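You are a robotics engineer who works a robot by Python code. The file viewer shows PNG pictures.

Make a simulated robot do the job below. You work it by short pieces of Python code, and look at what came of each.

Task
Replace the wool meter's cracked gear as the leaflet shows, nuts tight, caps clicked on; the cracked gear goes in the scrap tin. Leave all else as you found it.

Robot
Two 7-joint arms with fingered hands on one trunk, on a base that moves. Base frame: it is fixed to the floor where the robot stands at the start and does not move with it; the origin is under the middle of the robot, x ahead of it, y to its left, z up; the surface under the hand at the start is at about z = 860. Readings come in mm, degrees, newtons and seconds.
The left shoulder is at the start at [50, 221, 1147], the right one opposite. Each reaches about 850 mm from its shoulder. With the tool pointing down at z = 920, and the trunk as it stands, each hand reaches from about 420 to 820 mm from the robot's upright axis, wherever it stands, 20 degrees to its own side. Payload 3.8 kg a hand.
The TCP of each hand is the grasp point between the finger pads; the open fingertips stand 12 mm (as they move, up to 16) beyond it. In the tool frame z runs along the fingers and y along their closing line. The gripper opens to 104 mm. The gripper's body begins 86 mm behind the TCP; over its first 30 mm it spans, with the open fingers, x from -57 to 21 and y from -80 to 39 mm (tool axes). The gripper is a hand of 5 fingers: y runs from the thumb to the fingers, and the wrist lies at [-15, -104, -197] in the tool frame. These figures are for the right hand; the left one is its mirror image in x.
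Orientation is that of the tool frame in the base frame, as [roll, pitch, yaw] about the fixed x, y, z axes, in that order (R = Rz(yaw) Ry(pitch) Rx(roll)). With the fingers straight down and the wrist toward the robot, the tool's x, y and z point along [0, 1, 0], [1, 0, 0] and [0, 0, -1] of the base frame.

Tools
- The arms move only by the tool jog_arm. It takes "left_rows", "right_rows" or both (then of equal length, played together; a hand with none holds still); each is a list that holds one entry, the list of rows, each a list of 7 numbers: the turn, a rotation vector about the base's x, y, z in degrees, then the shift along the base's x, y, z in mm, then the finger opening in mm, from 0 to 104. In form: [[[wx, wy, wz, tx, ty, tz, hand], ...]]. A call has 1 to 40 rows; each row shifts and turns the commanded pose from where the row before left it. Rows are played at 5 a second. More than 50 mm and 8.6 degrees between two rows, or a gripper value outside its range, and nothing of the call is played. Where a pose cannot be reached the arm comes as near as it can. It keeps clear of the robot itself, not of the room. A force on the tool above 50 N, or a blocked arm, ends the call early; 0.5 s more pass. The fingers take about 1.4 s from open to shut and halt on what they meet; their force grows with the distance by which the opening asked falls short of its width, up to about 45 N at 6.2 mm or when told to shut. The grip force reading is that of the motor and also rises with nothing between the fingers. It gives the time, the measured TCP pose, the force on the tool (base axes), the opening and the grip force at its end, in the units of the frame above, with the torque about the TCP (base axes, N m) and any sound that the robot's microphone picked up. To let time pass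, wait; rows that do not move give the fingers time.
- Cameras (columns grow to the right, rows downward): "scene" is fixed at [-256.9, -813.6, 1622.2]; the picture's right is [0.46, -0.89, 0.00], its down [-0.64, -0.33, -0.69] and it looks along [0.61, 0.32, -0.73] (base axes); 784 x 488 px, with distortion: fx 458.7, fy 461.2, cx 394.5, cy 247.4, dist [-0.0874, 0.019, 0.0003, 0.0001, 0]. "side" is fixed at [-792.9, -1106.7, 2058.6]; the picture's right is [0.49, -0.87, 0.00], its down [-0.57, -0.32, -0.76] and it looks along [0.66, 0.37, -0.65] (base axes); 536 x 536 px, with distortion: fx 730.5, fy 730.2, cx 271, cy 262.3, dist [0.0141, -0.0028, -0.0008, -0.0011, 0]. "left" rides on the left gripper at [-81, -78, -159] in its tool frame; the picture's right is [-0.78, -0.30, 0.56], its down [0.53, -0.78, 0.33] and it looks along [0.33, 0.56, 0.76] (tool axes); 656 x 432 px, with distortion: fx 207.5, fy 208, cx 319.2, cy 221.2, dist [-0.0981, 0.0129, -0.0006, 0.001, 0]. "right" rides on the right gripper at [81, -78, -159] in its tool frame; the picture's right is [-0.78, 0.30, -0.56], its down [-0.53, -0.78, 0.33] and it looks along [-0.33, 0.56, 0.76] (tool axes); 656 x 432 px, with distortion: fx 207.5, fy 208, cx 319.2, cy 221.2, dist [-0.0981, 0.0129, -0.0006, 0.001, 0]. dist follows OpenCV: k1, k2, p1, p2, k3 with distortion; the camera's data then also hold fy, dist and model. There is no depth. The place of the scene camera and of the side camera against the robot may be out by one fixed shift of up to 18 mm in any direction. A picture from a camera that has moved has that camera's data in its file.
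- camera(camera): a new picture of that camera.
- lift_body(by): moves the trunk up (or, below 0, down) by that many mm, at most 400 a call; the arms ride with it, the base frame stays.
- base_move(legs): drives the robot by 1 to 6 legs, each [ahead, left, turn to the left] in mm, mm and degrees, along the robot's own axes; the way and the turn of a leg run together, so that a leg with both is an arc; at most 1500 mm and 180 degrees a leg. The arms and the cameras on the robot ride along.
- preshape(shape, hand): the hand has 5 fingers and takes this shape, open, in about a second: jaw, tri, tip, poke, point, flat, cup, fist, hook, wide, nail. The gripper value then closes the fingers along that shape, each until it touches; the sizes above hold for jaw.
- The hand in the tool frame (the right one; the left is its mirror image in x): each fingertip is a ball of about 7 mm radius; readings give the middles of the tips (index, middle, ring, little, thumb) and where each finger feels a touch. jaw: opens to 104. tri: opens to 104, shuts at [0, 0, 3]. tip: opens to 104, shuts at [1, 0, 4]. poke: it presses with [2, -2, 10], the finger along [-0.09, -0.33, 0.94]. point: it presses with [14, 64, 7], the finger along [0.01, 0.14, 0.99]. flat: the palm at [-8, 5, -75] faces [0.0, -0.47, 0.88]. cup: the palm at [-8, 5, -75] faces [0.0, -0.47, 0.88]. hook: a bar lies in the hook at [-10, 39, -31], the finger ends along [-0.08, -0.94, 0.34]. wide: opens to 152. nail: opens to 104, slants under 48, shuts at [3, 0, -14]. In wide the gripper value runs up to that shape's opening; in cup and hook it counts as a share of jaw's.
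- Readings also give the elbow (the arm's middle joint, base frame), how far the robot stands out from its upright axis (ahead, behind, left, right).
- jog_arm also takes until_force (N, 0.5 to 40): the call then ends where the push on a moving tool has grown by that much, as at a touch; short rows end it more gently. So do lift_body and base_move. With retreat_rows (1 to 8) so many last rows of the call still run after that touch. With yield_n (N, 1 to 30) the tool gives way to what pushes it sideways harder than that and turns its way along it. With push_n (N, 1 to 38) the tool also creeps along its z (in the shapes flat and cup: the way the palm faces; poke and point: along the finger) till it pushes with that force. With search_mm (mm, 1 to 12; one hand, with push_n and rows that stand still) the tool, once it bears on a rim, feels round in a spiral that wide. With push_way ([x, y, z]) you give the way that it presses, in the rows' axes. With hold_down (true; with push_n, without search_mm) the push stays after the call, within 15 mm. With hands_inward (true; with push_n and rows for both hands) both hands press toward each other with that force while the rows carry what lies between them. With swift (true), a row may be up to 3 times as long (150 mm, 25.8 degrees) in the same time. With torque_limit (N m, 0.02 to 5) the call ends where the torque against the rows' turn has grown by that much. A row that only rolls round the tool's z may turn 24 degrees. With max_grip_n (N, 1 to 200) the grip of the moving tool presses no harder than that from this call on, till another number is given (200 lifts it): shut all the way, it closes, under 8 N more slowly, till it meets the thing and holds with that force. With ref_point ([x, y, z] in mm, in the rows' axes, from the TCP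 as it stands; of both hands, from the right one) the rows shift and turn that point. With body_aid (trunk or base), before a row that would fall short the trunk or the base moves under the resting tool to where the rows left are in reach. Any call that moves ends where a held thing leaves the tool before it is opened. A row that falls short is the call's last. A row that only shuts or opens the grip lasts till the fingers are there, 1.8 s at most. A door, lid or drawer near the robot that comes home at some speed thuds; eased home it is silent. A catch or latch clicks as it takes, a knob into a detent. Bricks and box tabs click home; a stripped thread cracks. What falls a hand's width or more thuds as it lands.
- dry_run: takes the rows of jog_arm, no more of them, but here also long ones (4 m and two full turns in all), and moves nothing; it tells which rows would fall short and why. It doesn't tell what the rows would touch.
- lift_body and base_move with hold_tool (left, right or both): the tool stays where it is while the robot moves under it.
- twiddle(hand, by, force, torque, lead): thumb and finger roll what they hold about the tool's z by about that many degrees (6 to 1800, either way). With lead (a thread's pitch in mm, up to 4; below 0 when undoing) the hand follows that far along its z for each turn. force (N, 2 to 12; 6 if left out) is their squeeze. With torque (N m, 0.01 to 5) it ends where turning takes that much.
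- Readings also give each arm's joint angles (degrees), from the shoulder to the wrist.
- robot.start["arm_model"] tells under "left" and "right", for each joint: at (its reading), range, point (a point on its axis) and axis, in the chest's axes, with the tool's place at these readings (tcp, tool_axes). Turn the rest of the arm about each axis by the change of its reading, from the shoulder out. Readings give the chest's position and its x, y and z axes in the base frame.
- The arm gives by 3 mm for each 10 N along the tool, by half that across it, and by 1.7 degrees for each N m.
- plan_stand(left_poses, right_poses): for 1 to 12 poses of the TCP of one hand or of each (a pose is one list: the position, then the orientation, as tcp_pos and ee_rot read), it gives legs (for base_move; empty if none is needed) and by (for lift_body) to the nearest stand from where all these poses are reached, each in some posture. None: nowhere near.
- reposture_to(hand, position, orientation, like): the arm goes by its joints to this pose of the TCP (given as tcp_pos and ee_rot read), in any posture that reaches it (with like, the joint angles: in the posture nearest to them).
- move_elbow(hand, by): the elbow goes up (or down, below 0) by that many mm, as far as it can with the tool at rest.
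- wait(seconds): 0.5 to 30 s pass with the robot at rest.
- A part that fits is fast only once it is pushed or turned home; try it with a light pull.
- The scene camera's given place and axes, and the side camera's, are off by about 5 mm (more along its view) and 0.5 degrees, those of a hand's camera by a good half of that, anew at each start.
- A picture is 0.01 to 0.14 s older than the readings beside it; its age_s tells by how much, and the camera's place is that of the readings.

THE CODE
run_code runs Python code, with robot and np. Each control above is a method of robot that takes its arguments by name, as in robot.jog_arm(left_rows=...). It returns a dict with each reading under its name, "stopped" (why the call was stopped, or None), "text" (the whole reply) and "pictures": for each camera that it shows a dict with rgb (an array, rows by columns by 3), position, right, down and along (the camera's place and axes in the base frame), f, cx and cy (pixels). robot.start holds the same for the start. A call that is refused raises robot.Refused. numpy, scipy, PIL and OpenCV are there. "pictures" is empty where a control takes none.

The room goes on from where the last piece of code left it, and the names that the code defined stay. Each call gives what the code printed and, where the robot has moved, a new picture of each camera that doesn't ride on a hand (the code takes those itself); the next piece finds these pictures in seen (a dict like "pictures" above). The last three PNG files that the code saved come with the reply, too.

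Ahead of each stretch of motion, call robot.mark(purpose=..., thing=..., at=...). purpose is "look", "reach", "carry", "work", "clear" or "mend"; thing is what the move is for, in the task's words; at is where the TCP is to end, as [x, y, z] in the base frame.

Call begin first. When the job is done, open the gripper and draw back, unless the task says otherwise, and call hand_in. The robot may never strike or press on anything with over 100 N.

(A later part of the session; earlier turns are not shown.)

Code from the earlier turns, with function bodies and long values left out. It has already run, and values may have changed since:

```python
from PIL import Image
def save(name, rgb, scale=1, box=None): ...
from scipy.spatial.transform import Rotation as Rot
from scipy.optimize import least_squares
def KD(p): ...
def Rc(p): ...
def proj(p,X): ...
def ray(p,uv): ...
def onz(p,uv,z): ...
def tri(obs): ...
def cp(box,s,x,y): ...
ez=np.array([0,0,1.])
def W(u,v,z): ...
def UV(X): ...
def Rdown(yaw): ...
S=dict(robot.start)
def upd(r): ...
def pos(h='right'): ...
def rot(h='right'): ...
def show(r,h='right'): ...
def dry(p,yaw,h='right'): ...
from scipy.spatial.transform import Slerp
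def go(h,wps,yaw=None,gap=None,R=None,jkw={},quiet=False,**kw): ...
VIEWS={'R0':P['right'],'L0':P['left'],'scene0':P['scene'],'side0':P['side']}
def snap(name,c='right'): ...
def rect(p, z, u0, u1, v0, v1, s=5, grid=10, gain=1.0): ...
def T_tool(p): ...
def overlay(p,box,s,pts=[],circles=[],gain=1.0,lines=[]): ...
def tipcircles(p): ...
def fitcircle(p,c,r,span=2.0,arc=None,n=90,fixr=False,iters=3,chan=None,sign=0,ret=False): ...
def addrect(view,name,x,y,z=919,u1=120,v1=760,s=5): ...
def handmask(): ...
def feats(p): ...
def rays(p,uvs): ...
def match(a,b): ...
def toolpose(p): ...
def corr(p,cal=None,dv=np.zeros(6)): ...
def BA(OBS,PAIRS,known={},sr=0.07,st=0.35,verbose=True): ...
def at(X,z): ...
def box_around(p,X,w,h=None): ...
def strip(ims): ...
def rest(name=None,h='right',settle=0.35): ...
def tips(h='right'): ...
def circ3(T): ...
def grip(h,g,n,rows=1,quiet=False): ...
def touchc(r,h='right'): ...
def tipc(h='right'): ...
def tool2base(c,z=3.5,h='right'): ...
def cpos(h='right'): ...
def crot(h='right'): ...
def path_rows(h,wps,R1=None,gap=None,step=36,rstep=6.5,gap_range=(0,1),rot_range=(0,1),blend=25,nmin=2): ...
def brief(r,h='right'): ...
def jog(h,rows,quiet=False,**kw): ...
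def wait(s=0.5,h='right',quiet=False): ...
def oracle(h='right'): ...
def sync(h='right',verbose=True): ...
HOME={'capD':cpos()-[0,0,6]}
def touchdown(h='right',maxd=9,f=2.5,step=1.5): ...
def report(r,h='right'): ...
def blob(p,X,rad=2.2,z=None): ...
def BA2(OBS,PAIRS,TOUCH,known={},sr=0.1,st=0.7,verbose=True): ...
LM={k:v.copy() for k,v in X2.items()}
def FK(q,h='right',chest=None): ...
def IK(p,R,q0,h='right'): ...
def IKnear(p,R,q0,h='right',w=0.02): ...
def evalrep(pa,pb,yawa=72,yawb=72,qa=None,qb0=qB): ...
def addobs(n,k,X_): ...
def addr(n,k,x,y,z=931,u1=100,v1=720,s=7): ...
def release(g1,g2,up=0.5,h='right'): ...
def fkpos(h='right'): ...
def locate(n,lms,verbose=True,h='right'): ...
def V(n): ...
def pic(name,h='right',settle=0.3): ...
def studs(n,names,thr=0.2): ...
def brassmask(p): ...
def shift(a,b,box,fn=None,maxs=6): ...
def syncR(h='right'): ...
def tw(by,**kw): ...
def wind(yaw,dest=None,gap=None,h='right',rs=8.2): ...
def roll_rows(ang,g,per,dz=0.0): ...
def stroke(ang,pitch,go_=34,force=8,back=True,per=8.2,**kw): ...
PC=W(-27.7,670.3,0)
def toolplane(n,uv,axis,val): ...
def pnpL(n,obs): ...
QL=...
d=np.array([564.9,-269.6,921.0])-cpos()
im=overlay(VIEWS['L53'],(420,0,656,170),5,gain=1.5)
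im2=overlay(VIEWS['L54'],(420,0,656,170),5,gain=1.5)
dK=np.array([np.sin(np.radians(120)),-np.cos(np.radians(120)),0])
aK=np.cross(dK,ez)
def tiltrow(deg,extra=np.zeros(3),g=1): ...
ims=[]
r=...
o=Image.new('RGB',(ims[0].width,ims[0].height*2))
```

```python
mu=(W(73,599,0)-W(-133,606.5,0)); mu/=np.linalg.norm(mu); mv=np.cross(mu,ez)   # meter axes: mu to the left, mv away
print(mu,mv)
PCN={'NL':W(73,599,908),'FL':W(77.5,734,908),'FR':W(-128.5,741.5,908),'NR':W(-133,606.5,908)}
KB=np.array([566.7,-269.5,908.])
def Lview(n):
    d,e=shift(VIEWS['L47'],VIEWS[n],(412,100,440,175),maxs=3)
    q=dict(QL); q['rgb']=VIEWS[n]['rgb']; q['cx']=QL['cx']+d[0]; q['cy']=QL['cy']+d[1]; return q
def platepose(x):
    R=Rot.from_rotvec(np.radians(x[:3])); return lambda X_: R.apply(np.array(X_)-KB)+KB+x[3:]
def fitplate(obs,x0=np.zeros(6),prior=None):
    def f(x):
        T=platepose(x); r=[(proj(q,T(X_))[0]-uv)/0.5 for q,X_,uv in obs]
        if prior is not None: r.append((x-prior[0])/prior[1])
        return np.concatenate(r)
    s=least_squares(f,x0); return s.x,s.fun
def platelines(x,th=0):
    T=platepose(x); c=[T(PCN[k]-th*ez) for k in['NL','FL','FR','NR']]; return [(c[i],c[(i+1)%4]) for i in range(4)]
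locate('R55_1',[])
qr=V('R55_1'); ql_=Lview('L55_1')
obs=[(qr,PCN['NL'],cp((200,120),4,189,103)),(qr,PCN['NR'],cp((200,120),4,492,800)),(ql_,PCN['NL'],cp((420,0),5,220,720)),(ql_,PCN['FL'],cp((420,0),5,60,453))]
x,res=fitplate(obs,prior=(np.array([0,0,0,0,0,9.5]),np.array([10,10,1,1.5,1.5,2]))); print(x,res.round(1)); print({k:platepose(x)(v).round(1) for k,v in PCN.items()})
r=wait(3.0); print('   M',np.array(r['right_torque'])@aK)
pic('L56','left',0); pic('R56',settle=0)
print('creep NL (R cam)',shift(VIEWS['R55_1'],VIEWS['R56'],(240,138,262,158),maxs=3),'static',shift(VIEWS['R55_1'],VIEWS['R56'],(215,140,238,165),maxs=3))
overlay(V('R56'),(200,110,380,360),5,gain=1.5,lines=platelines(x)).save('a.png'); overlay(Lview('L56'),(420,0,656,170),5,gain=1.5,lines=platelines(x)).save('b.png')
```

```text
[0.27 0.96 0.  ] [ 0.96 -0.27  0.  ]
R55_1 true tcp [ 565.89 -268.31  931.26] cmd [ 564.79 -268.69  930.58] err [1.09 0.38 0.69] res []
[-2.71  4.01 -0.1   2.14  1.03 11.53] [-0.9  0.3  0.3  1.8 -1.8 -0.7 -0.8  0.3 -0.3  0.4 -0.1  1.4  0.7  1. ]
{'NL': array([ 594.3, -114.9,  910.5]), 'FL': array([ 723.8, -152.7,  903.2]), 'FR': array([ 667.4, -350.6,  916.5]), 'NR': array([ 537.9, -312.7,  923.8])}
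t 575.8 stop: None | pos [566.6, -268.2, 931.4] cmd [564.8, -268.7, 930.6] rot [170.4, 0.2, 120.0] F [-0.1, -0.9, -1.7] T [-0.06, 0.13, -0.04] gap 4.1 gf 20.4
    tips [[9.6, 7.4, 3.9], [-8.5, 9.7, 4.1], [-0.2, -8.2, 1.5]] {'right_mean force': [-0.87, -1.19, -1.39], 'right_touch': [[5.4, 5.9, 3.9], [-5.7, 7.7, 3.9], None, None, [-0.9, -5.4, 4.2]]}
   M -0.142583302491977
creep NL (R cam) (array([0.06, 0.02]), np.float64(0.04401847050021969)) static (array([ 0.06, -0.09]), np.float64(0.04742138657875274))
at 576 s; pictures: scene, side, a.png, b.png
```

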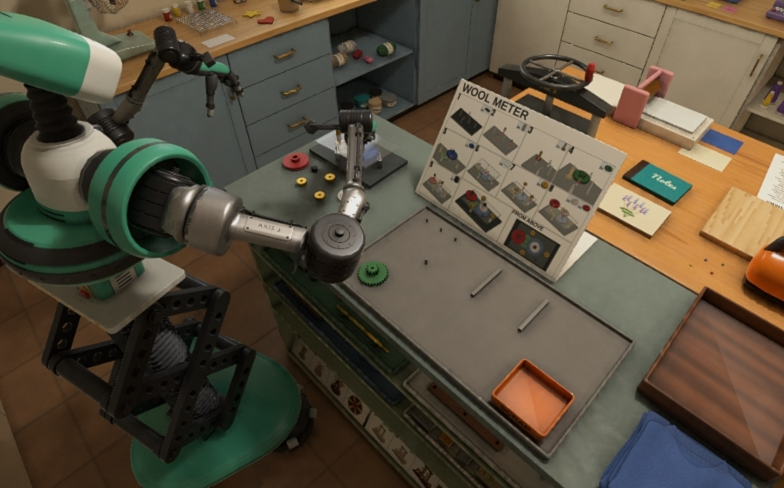

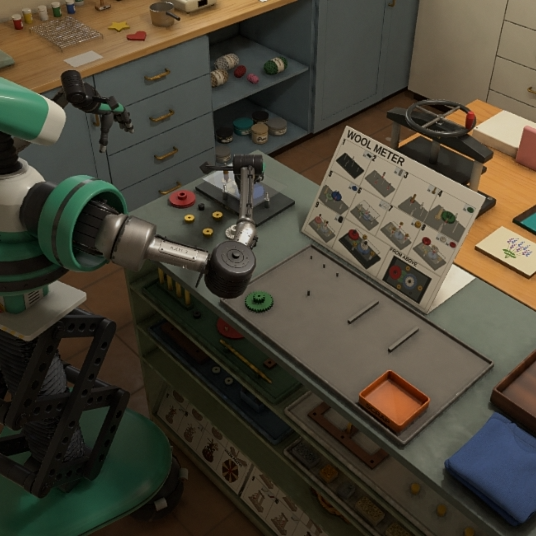

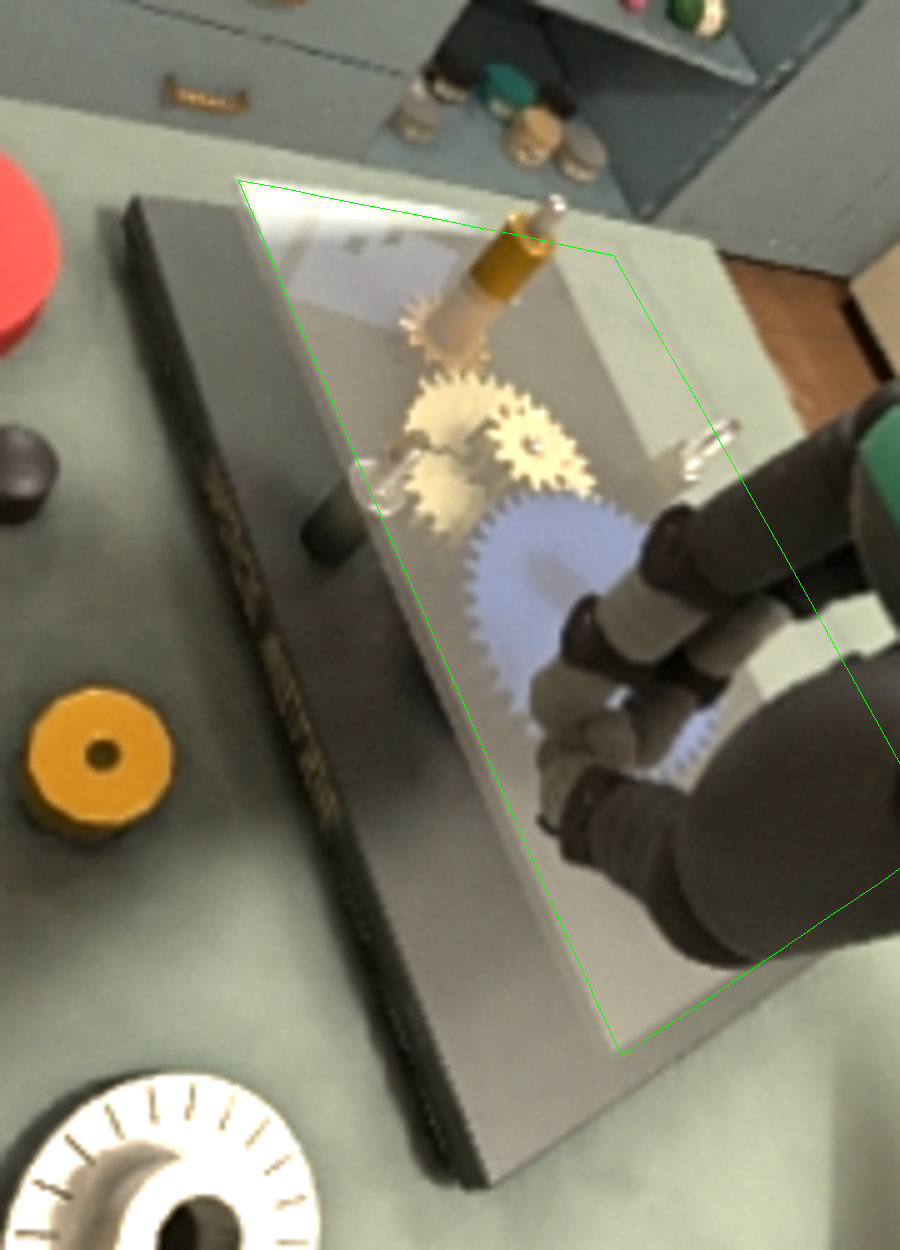

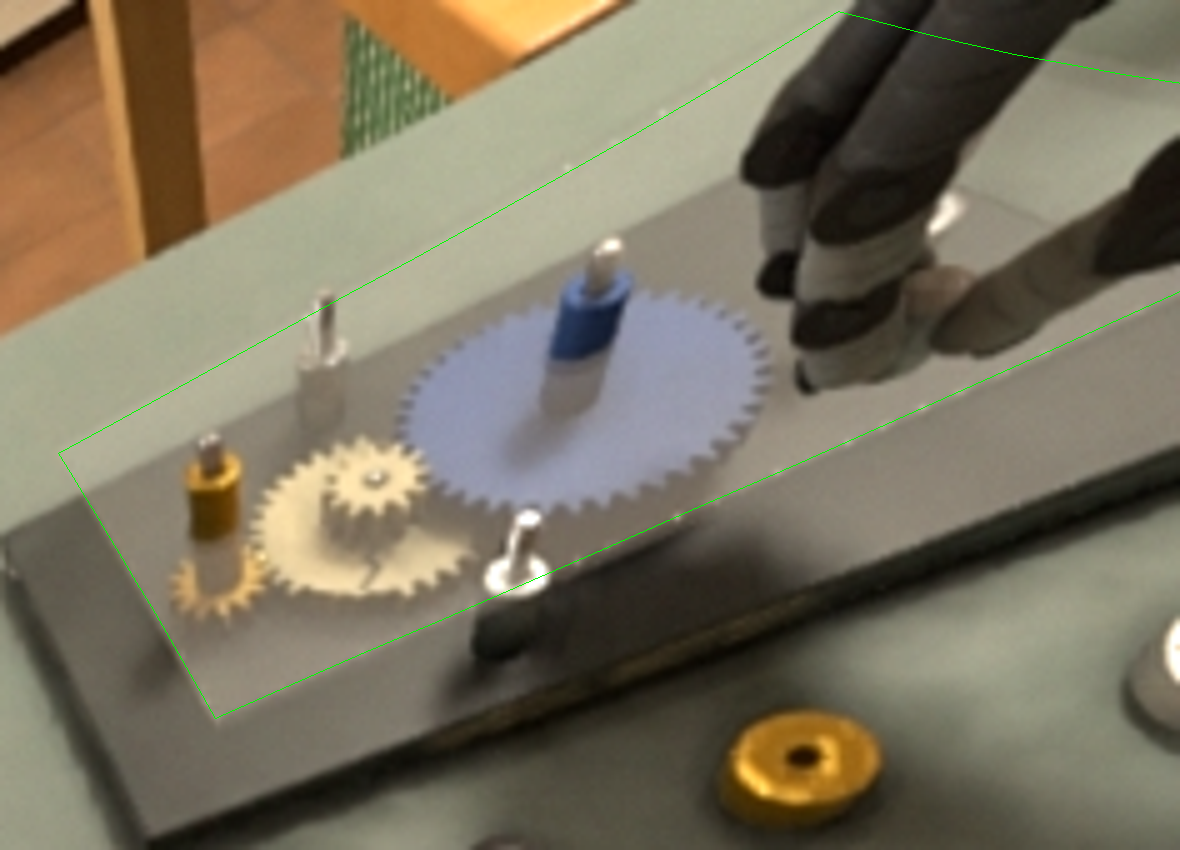

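```python
Rlev=Rot.from_rotvec(aK*13.5,degrees=True)*Rdown(120)
qnow=np.array(S['right_joint angles']); print(qnow)
def platecand(u,v,phi,z=880):
    Rz=Rot.from_euler('z',phi,degrees=True); off=Rz.apply(at(KB,0)-at(PC,0)); p=at(W(u,v,0)+off,z); return p,Rz*Rlev
for u,v,phi in [(-495,447,-2),(-190,402,-2),(-227,410,88),(-613,580,-2),(-560,580,-2),(-590,580,-2),(-520,447,-2)]:
    p,R=platecand(u,v,phi); q,m,e=IK(p,R,qnow); print((u,v,phi),p.round(0),q.round(0),round(m,1),round(e,1),FK(q)[2][3].round(0))
    w=(R*crot().inv()).as_rotvec(degrees=True); d=at(p,980)-at(cpos(),980)
    print('    ',robot.dry_run(right_rows=[[[0,0,0,0,0,49,1]]+[list(map(float,np.r_[w/14,d/14,1]))]*14+[[0,0,0,0,0,-50,1]]*2])['text'].split('\n')[0])
rect(V('R45'),862,-560,-60,320,700,2.5,grid=20,gain=1.3).save('a.png')
rect(V('R14'),862,-560,-60,320,700,2.5,grid=20,gain=1.3).save('b.png')
rect(VIEWS['scene0'],862,-900,-200,320,700,2,grid=50,gain=1.3).save('c.png')
```

```text
[ 49.1  65.7 -37.9 104.4  74.8 -53.4  -1.6]
(-495, 447, -2) [ 209. -643.  880.] [ 29. 120. -90.  80.  27.  67.  50.] 26.6 0.0 [   6. -489. 1263.]
     every row is in reach
(-190, 402, -2) [ 260. -339.  880.] [  70.  139. -102.  146.  140.  -16.  -76.] -2.1 0.1 [-132. -435. 1237.]
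     right hand would fall short: row 12, 13, 14, 15 (row 12: joint 4 at its end (1 is at the shoulder); short by 17.0 mm and 0.0 degrees; the last pose is in reach with the trunk moved by 50.0 mm; with body_aid the robot looks for a place from which the rows are in reach)
(-227, 410, 88) [ 354. -406.  880.] [ -45.  105.   26.   83.  147.  -93. -127.] 17.4 0.0 [ 137. -500. 1182.]
     every row is in reach
(-613, 580, -2) [ 299. -796.  880.] [  40.   81.  -39.   11.  144.  -86. -106.] 8.9 103.8 [ 104. -507. 1105.]
     right hand would fall short: row 14, 15, 17 (row 14: the arm is stretched; short by 17.0 mm and 0.0 degrees; no clear posture reaches the last pose from here; it does with the base 0.0 mm ahead and -100.0 to the left and the trunk moved by -150.0; it does with the tool turned by [-28.0, 9.0, -5.0] degrees about the base axes; with body_aid the robot looks for a place from which the rows are in reach)
(-560, 580, -2) [ 315. -746.  880.] [  44.   78.  -31.   11.  132.  -91. -103.] 9.1 15.3 [ 115. -504. 1102.]
     right hand would fall short: row 17 (row 17: the arm is stretched; short by 41.0 mm and 0.0 degrees; the last pose is in reach with the trunk moved by -50.0 mm; with body_aid the robot looks for a place from which the rows are in reach)
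(-590, 580, -2) [ 306. -774.  880.] [  43.   80.  -40.   11.  142.  -88. -105.] 9.0 65.1 [ 109. -506. 1104.]
     right hand would fall short: row 15, 17 (row 15: the arm is stretched; short by 34.0 mm and 0.0 degrees; no clear posture reaches the last pose from here; it does with the base 0.0 mm ahead and -100.0 to the left; it does with the tool turned by [-26.0, -14.0, -7.0] degrees about the base axes; with body_aid the robot looks for a place from which the rows are in reach)
(-520, 447, -2) [ 201. -667.  880.] [ 29. 117. -92.  72.  27.  71.  51.] 30.0 0.0 [  11. -496. 1247.]
     every row is in reach
at 576 s; pictures: scene, side, a.png, b.png, c.png
```

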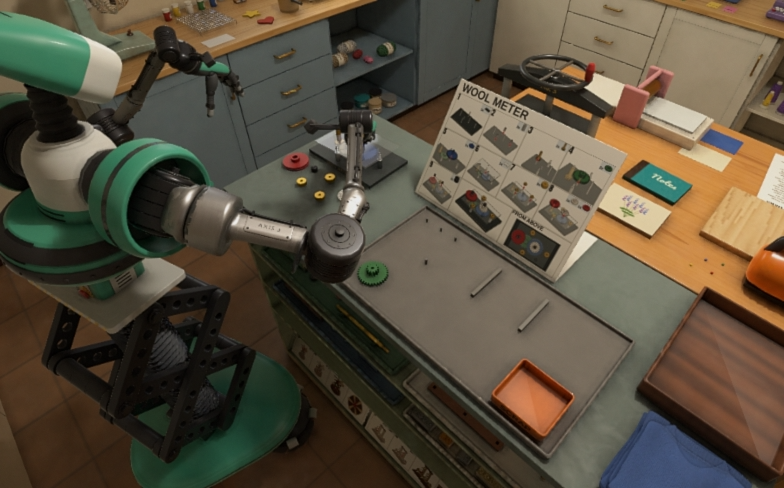

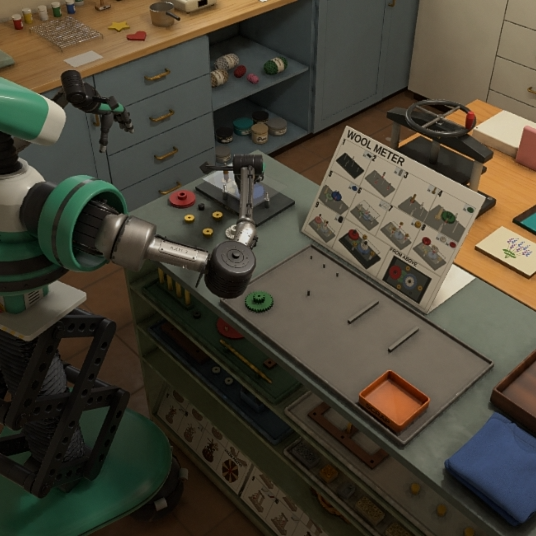

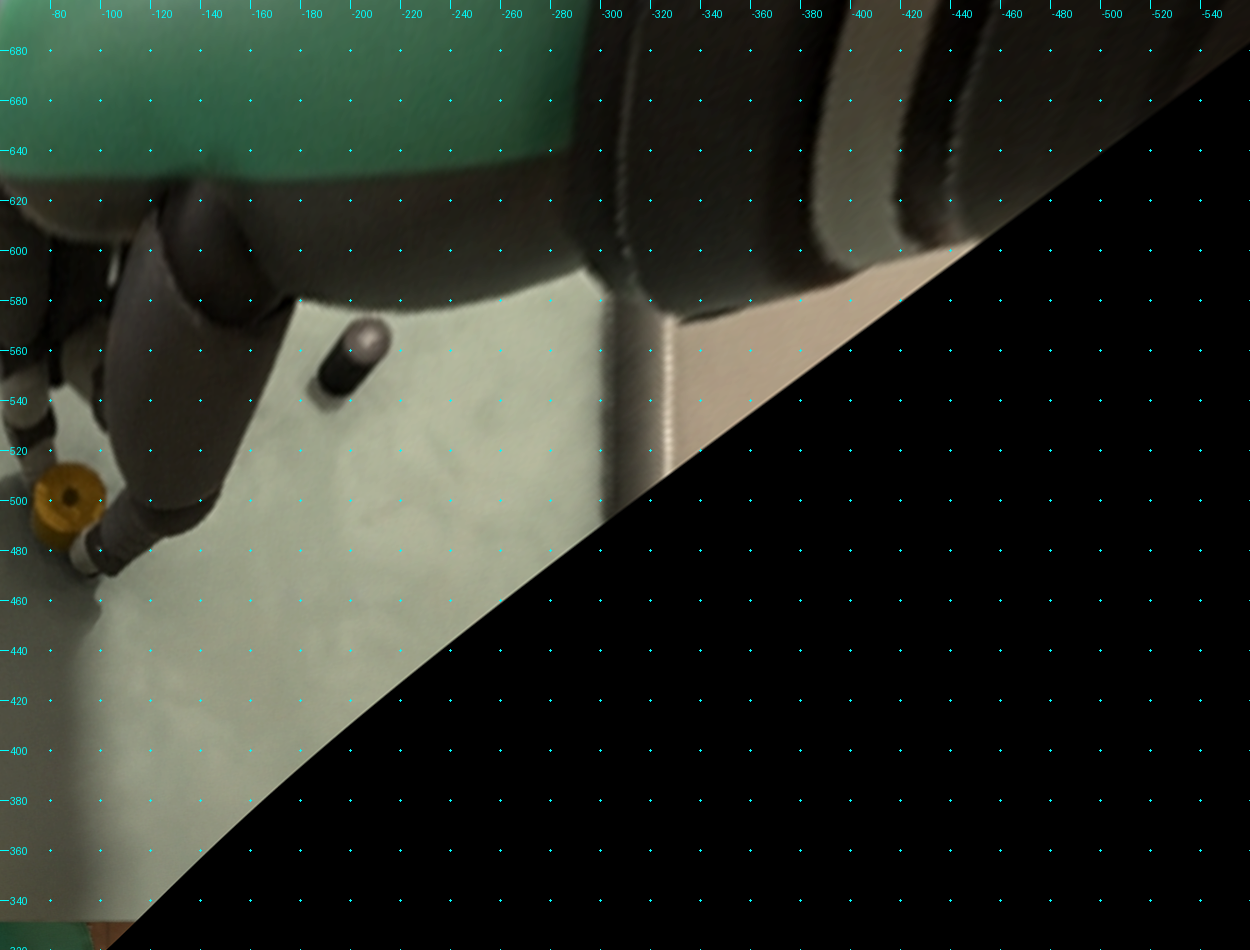

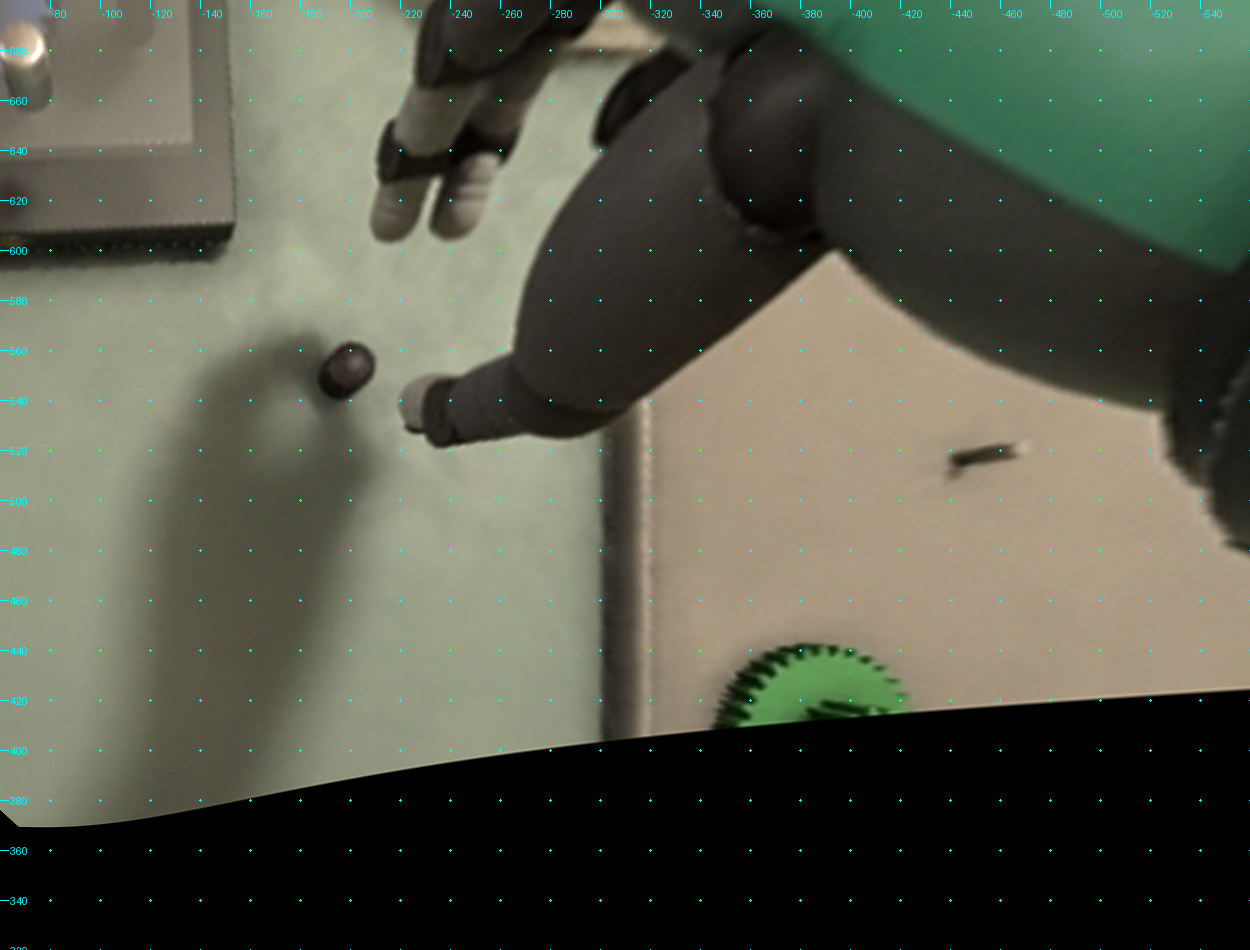

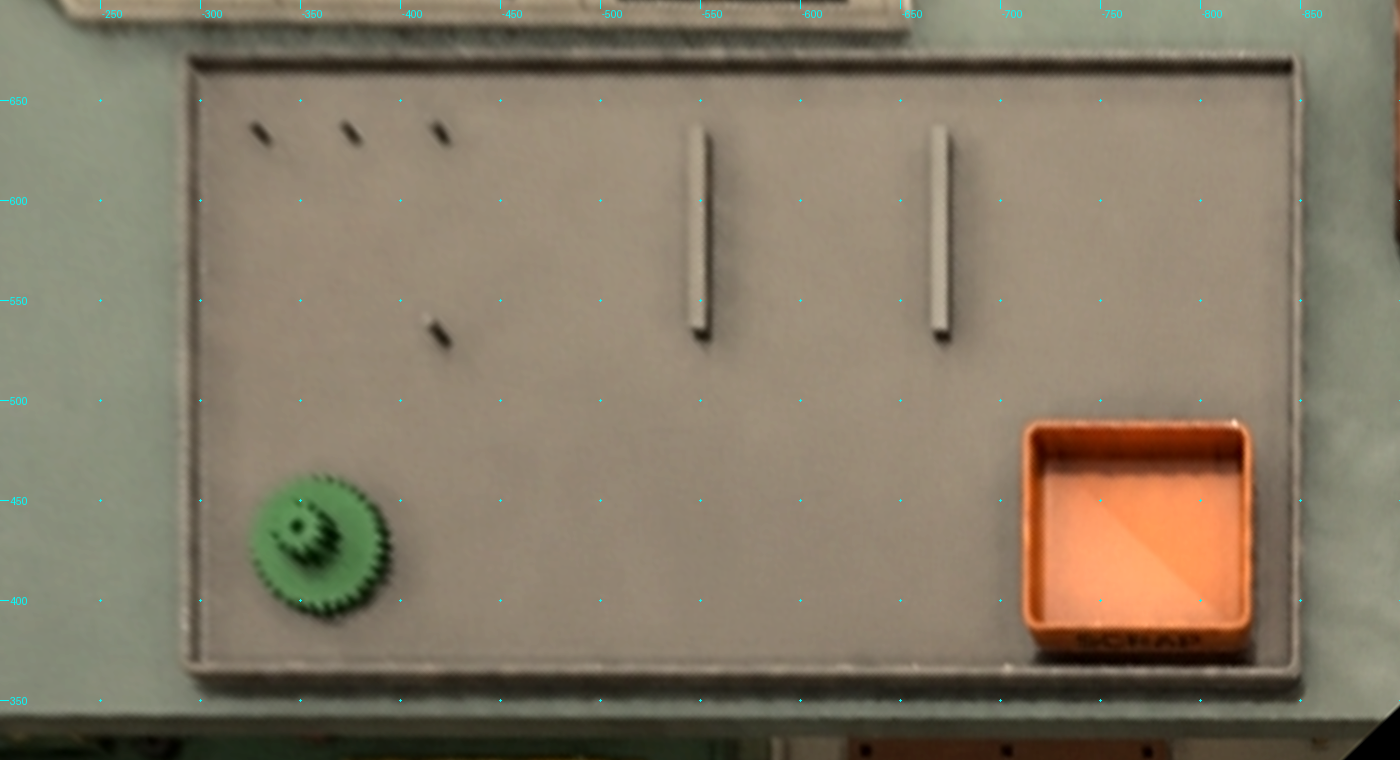

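```python
pP,RP=platecand(-172,415,33); print(pP,RP.as_euler('xyz',degrees=True))
q=qnow.copy(); sl=Slerp([0,1],Rot.concatenate([Rlev,RP]))
for s in np.linspace(0,1,6):
    q=IKnear(at(cpos(),975)*(1-s)+at(pP,965)*s,sl(s),q,w=0.05); print(q.round(0),FK(q)[2][3].round(0))
q=IKnear(pP,RP,q,w=0.05); print(q.round(0),FK(q)[2][3].round(0))
robot.mark(purpose='carry',thing='clear plate',at=pP.tolist())
rows=[tiltrow(1.7,np.array([-0.4,-0.4,0])),tiltrow(1.7,np.array([-0.3,-0.3,1.5]))]+[[0,0,0,0,0,z,1] for z in(3,3)]+[[0,0,0,0,0,0,1]]*2
r=jog('right',rows); print('   M',np.array(r['right_torque'])@aK)
pic('L57','left',0.1); pic('R57',settle=0); locate('R57',[])
overlay(V('R57'),(200,110,380,360),5,gain=1.5).save('a.png'); overlay(Lview('L57'),(420,0,656,170),5,gain=1.5).save('b.png')
```

```text
[ 308.96 -355.93  880.  ] [166.5   0.  153. ]
[ 50.  68. -35. 107.  78. -53.  -1.] [ 151. -487. 1073.]
[ 43.  83. -34. 114.  96. -44. -13.] [ 100. -510. 1121.]
[ 47.  98. -44. 118. 120. -37. -35.] [  53. -514. 1178.]
[ 57. 108. -57. 122. 137. -40. -56.] [  12. -508. 1204.]
[ 66. 115. -69. 124. 145. -48. -71.] [ -28. -498. 1210.]
[ 75. 122. -78. 125. 147. -58. -81.] [ -66. -486. 1205.]
[ 75. 116. -92. 122. 144. -49. -90.] [ -43. -498. 1186.]
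t 577.1 stop: None | pos [565.7, -268.6, 938.1] cmd [563.9, -269.5, 937.9] rot [167.1, 0.4, 119.9] F [-0.4, -0.3, -1.7] T [-0.07, 0.11, 0.0] gap 3.7 gf 20.2
    tips [[9.6, 7.4, 3.9], [-8.5, 9.7, 4.1], [-0.2, -8.2, 1.5]] {'right_mean force': [0.09, -0.39, -1.42], 'right_touch': [[5.2, 6.1, 4.1], [-5.7, 8.2, 3.6], None, None, [0.2, -5.5, 4.4]]}
   M -0.13026279441628824
R57 true tcp [ 565.17 -268.86  937.96] cmd [ 563.94 -269.48  937.91] err [1.23 0.62 0.05] res []
at 577 s; pictures: scene, side, a.png, b.png
```

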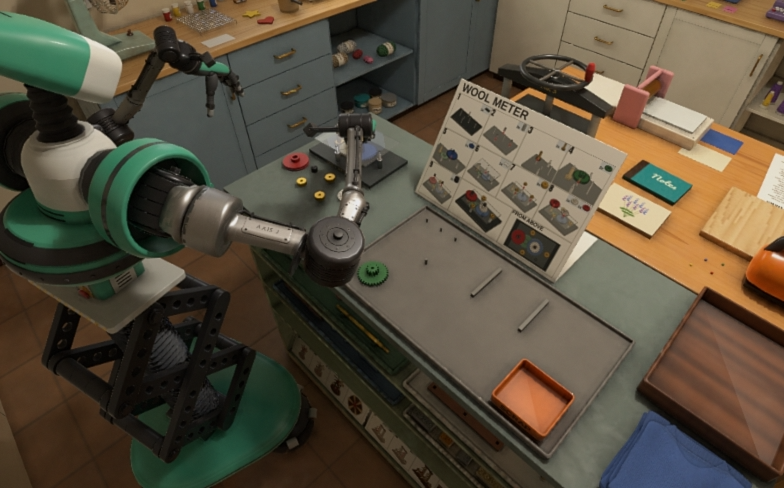

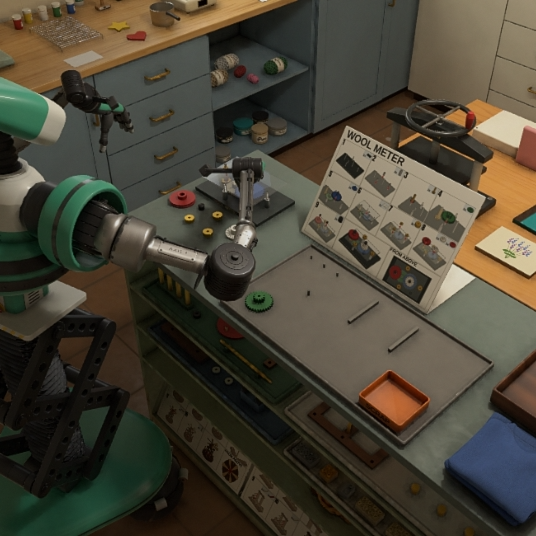

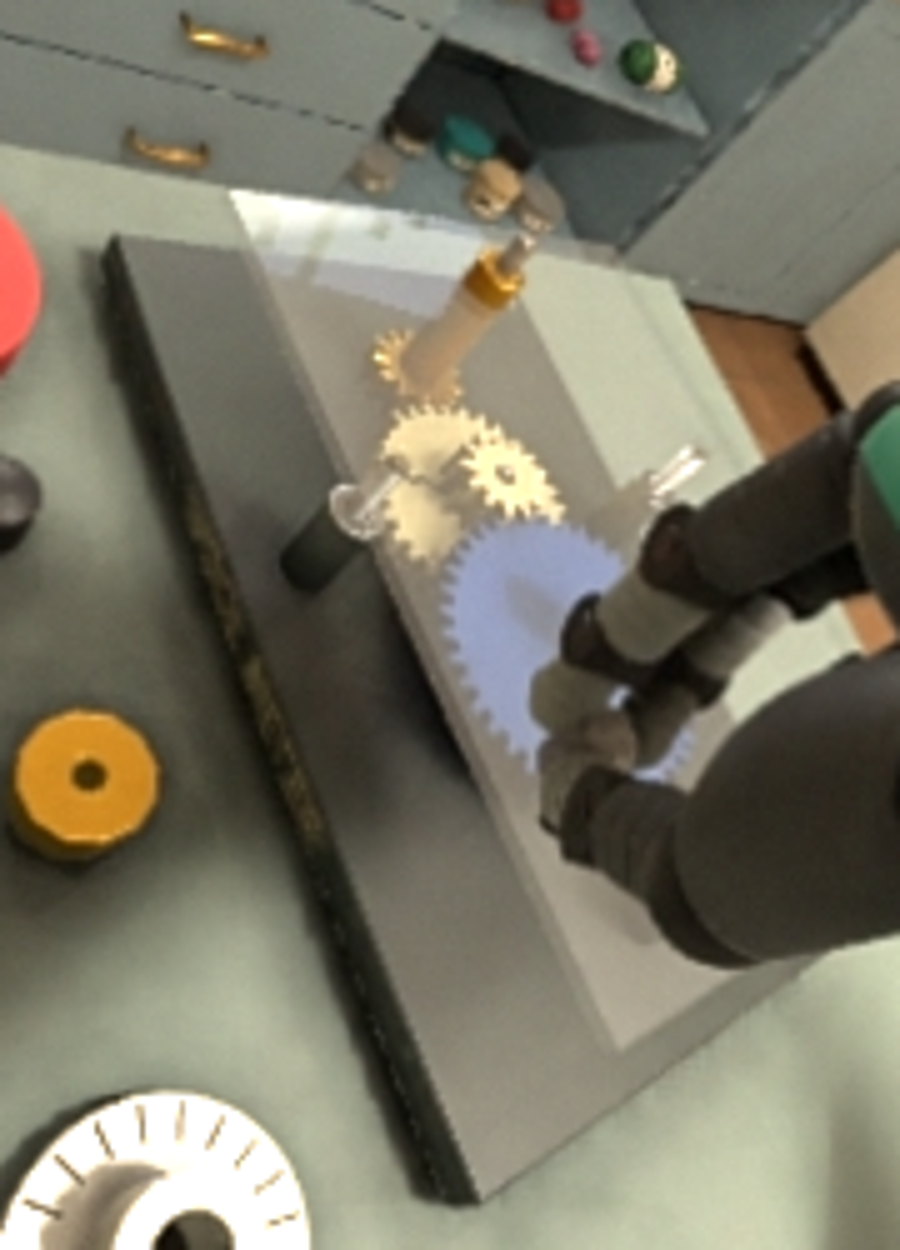

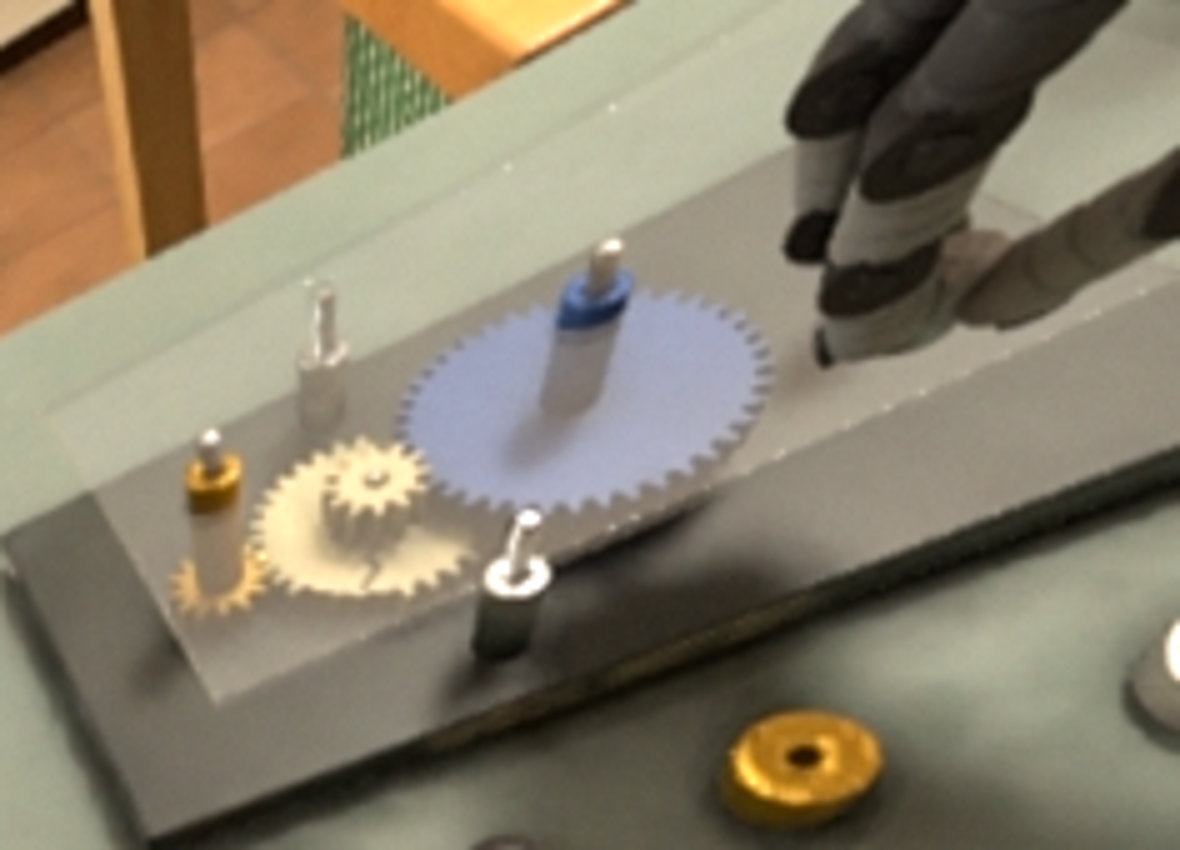

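```python
HOME['plateUp']=(cpos(),crot(),'R57')
r=jog('right',[[0,0,0,0,0,z,1] for z in(3,5,7,8,8,6,3)]); print('   M',np.array(r['right_torque'])@aK)
pic('R58',settle=0.2); pic('L58','left',0); locate('R58',[])
for a,b in [('R56','R57'),('R57','R58')]:
    print(a,b,'NR',shift(VIEWS[a],VIEWS[b],(316,305,332,326),maxs=3))
overlay(V('R58'),(200,110,380,360),5,gain=1.5).save('a.png'); overlay(Lview('L58'),(420,0,656,170),5,gain=1.5).save('b.png')
```

```text
t 579.0 stop: None | pos [564.7, -269.8, 977.3] cmd [563.9, -269.5, 977.9] rot [166.7, 0.3, 119.9] F [1.4, -0.1, -1.5] T [-0.04, 0.1, 0.0] gap 3.7 gf 19.5
    tips [[9.6, 7.4, 3.9], [-8.5, 9.7, 4.1], [-0.2, -8.2, 1.5]] {'right_touch': [[5.7, 5.9, 4.1], [-6.3, 7.8, 4.0], None, None, [-0.1, -4.9, 4.2]]}
   M -0.10660254037844387
R58 true tcp [ 565.22 -269.2   977.32] cmd [ 563.94 -269.48  977.91] err [ 1.28  0.29 -0.59] res []
R56 R57 NR (array([ 1.  , -0.29]), np.float64(0.16830892798372296))
R57 R58 NR (array([ 0.13, -0.56]), np.float64(0.603730834566301))
at 579 s; pictures: scene, side, a.png, b.png
```

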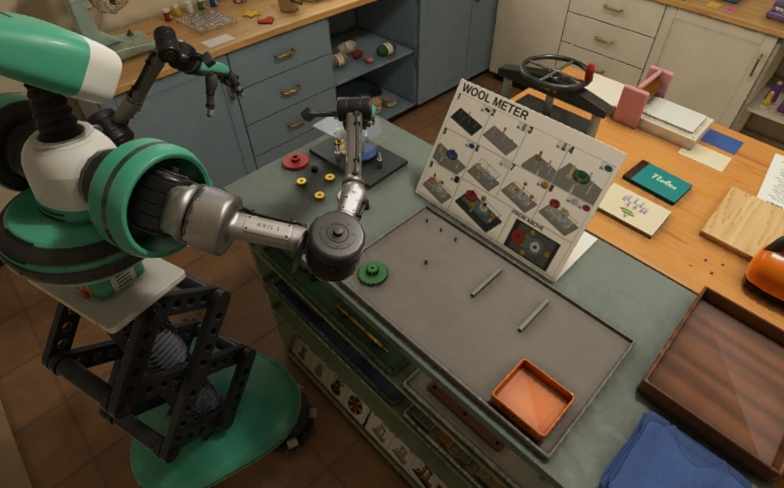

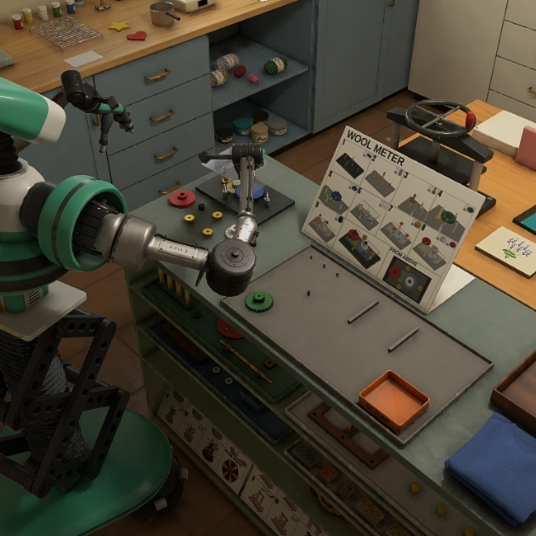

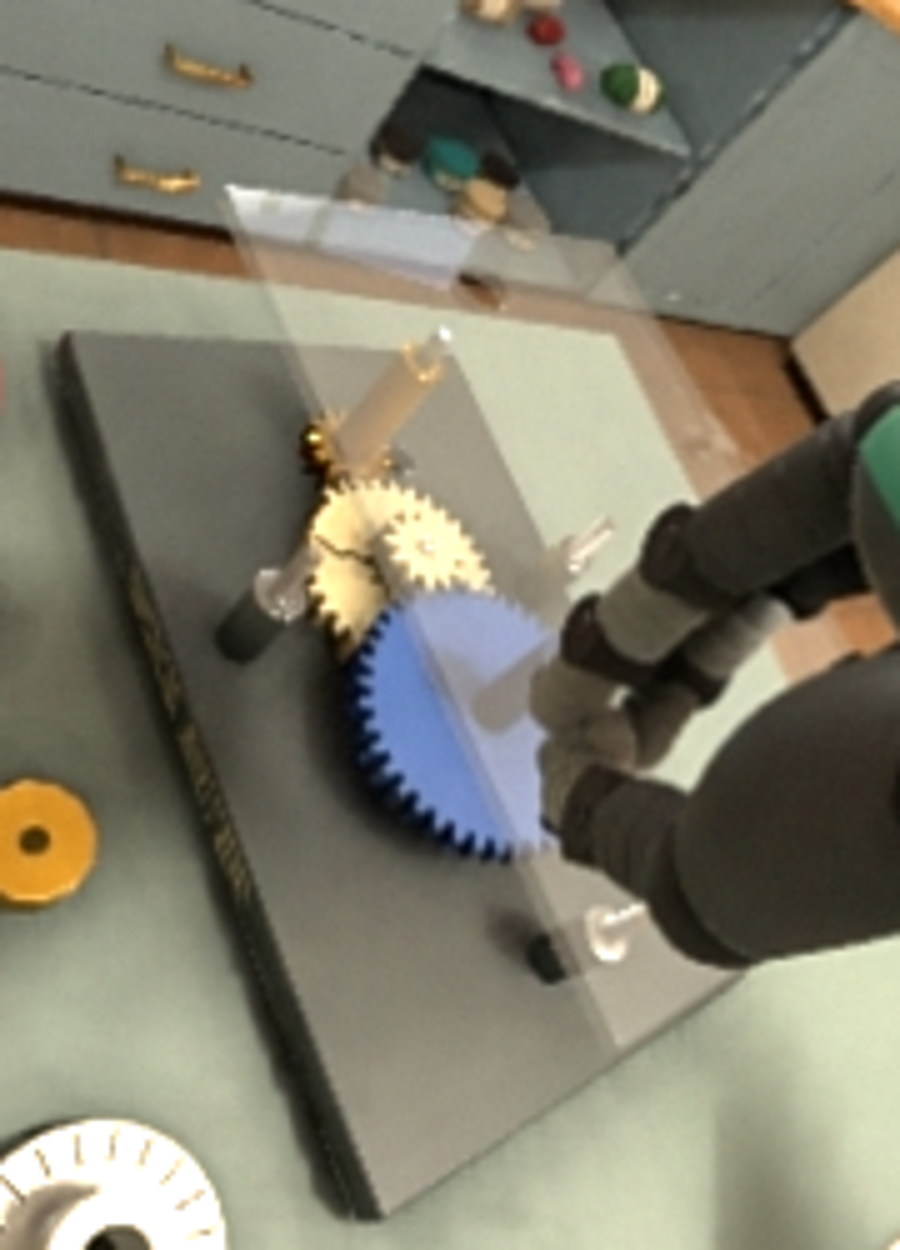

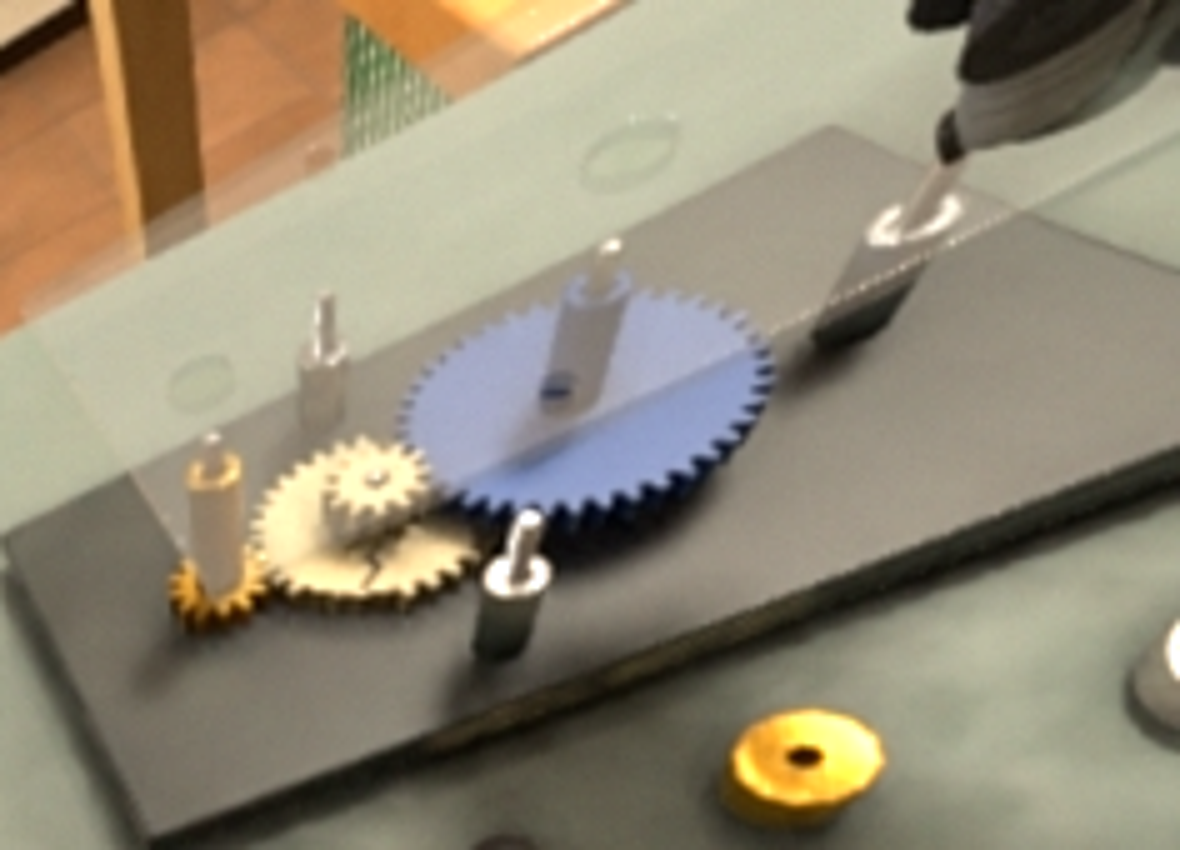

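```python
HOLE={'R':at(LM['pinR'],908),'D':at(LM['pinD'],908),'near':at(LM['nutNear'],908),'far':at(LM['nutFar'],908),'right':at(LM['nutRight'],908)}
qr=V('R58'); ql_=Lview('L58'); bR=(200,110); bL=(420,0)
obs=[(qr,PCN['NL'],cp(bR,5,225,187)),(qr,PCN['NR'],cp(bR,5,622,1047)),(qr,PCN['FL'],cp(bR,5,612,243)),
     (ql_,HOLE['R']-1.5*ez,cp(bL,5,201,384)),(ql_,HOLE['D']-1.5*ez,cp(bL,5,630,154)),(ql_,HOLE['near']-1.5*ez,cp(bL,5,556,387)),(ql_,HOLE['far']-1.5*ez,cp(bL,5,319,157))]
x58,res=fitplate(obs,x0=np.array([0,0,0,0,0,56.]),prior=(np.array([0,0,0,0,0,57]),np.array([10,10,5,5,5,5]))); print(x58,res.round(1)); print({k:(platepose(x58)(v)-v).round(1) for k,v in {**PCN,**HOLE}.items()})
robot.mark(purpose='carry',thing='clear plate',at=pP.tolist())
c=cpos()
RP=Rot.from_euler('z',33,degrees=True)*crot()
rows=path_rows('right',[W(-170,500,980),at(pP,965),at(pP,900)],RP,1,step=15,rstep=3,blend=[60,45],rot_range=(0.05,0.8)); print(len(rows))
print(robot.dry_run(right_rows=[rows])['text'])
r=jog('right',rows); print(r['right_joint angles'])
pic('R59',settle=0.3); locate('R59',[]); save('a.png',VIEWS['R59']['rgb'],2)
```

```text
[-2.72 -1.6   0.53  2.7   0.92 58.64] [-0.3 -0.2  0.   0.8 -0.5  0.3 -0.  -1.6 -0.4 -1.6 -0.6  1.3 -0.1  1.2 -0.3 -0.2  0.1  0.5  0.2  0.3]
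{'NL': array([ 1.4,  1. , 52. ]), 'FL': array([ 1.6,  2.3, 57.4]), 'FR': array([ 3.4,  2. , 65.3]), 'NR': array([ 3.1,  0.7, 59.9]), 'R': array([ 1.7,  1.6, 55.7]), 'D': array([ 2.5,  1.5, 59.4]), 'near': array([ 2.1,  1. , 55.6]), 'far': array([ 2.3,  2.1, 59.9]), 'right': array([ 3.1,  1.4, 62. ])}
33
every row is in reach
right fingertips at the last pose, as now bent (base frame): [[306.0, -344.0, 898.0], [323.0, -350.0, 899.0], [323.0, -384.0, 963.0], [332.0, -390.0, 967.0], [307.0, -362.0, 896.0]]
t 585.9 stop: None | pos [310.6, -356.0, 900.0] cmd [309.0, -355.9, 900.0] rot [166.8, 0.2, 153.0] F [0.2, -0.5, -1.7] T [-0.11, 0.08, 0.03] gap 3.7 gf 20.1
    tips [[9.6, 7.4, 3.9], [-8.5, 9.7, 4.1], [-0.2, -8.2, 1.5]] {'right_touch': [[6.1, 5.7, 3.6], [-5.6, 7.9, 3.8], None, None, [0.0, -3.6, 3.7]]}
[66.5, 117.8, -82.9, 122.9, 149.1, -49.3, -91.3]
R59 true tcp [ 309.75 -355.51  900.17] cmd [ 308.96 -355.93  900.  ] err [0.79 0.42 0.17] res []
at 586 s; pictures: scene, side, a.png
```

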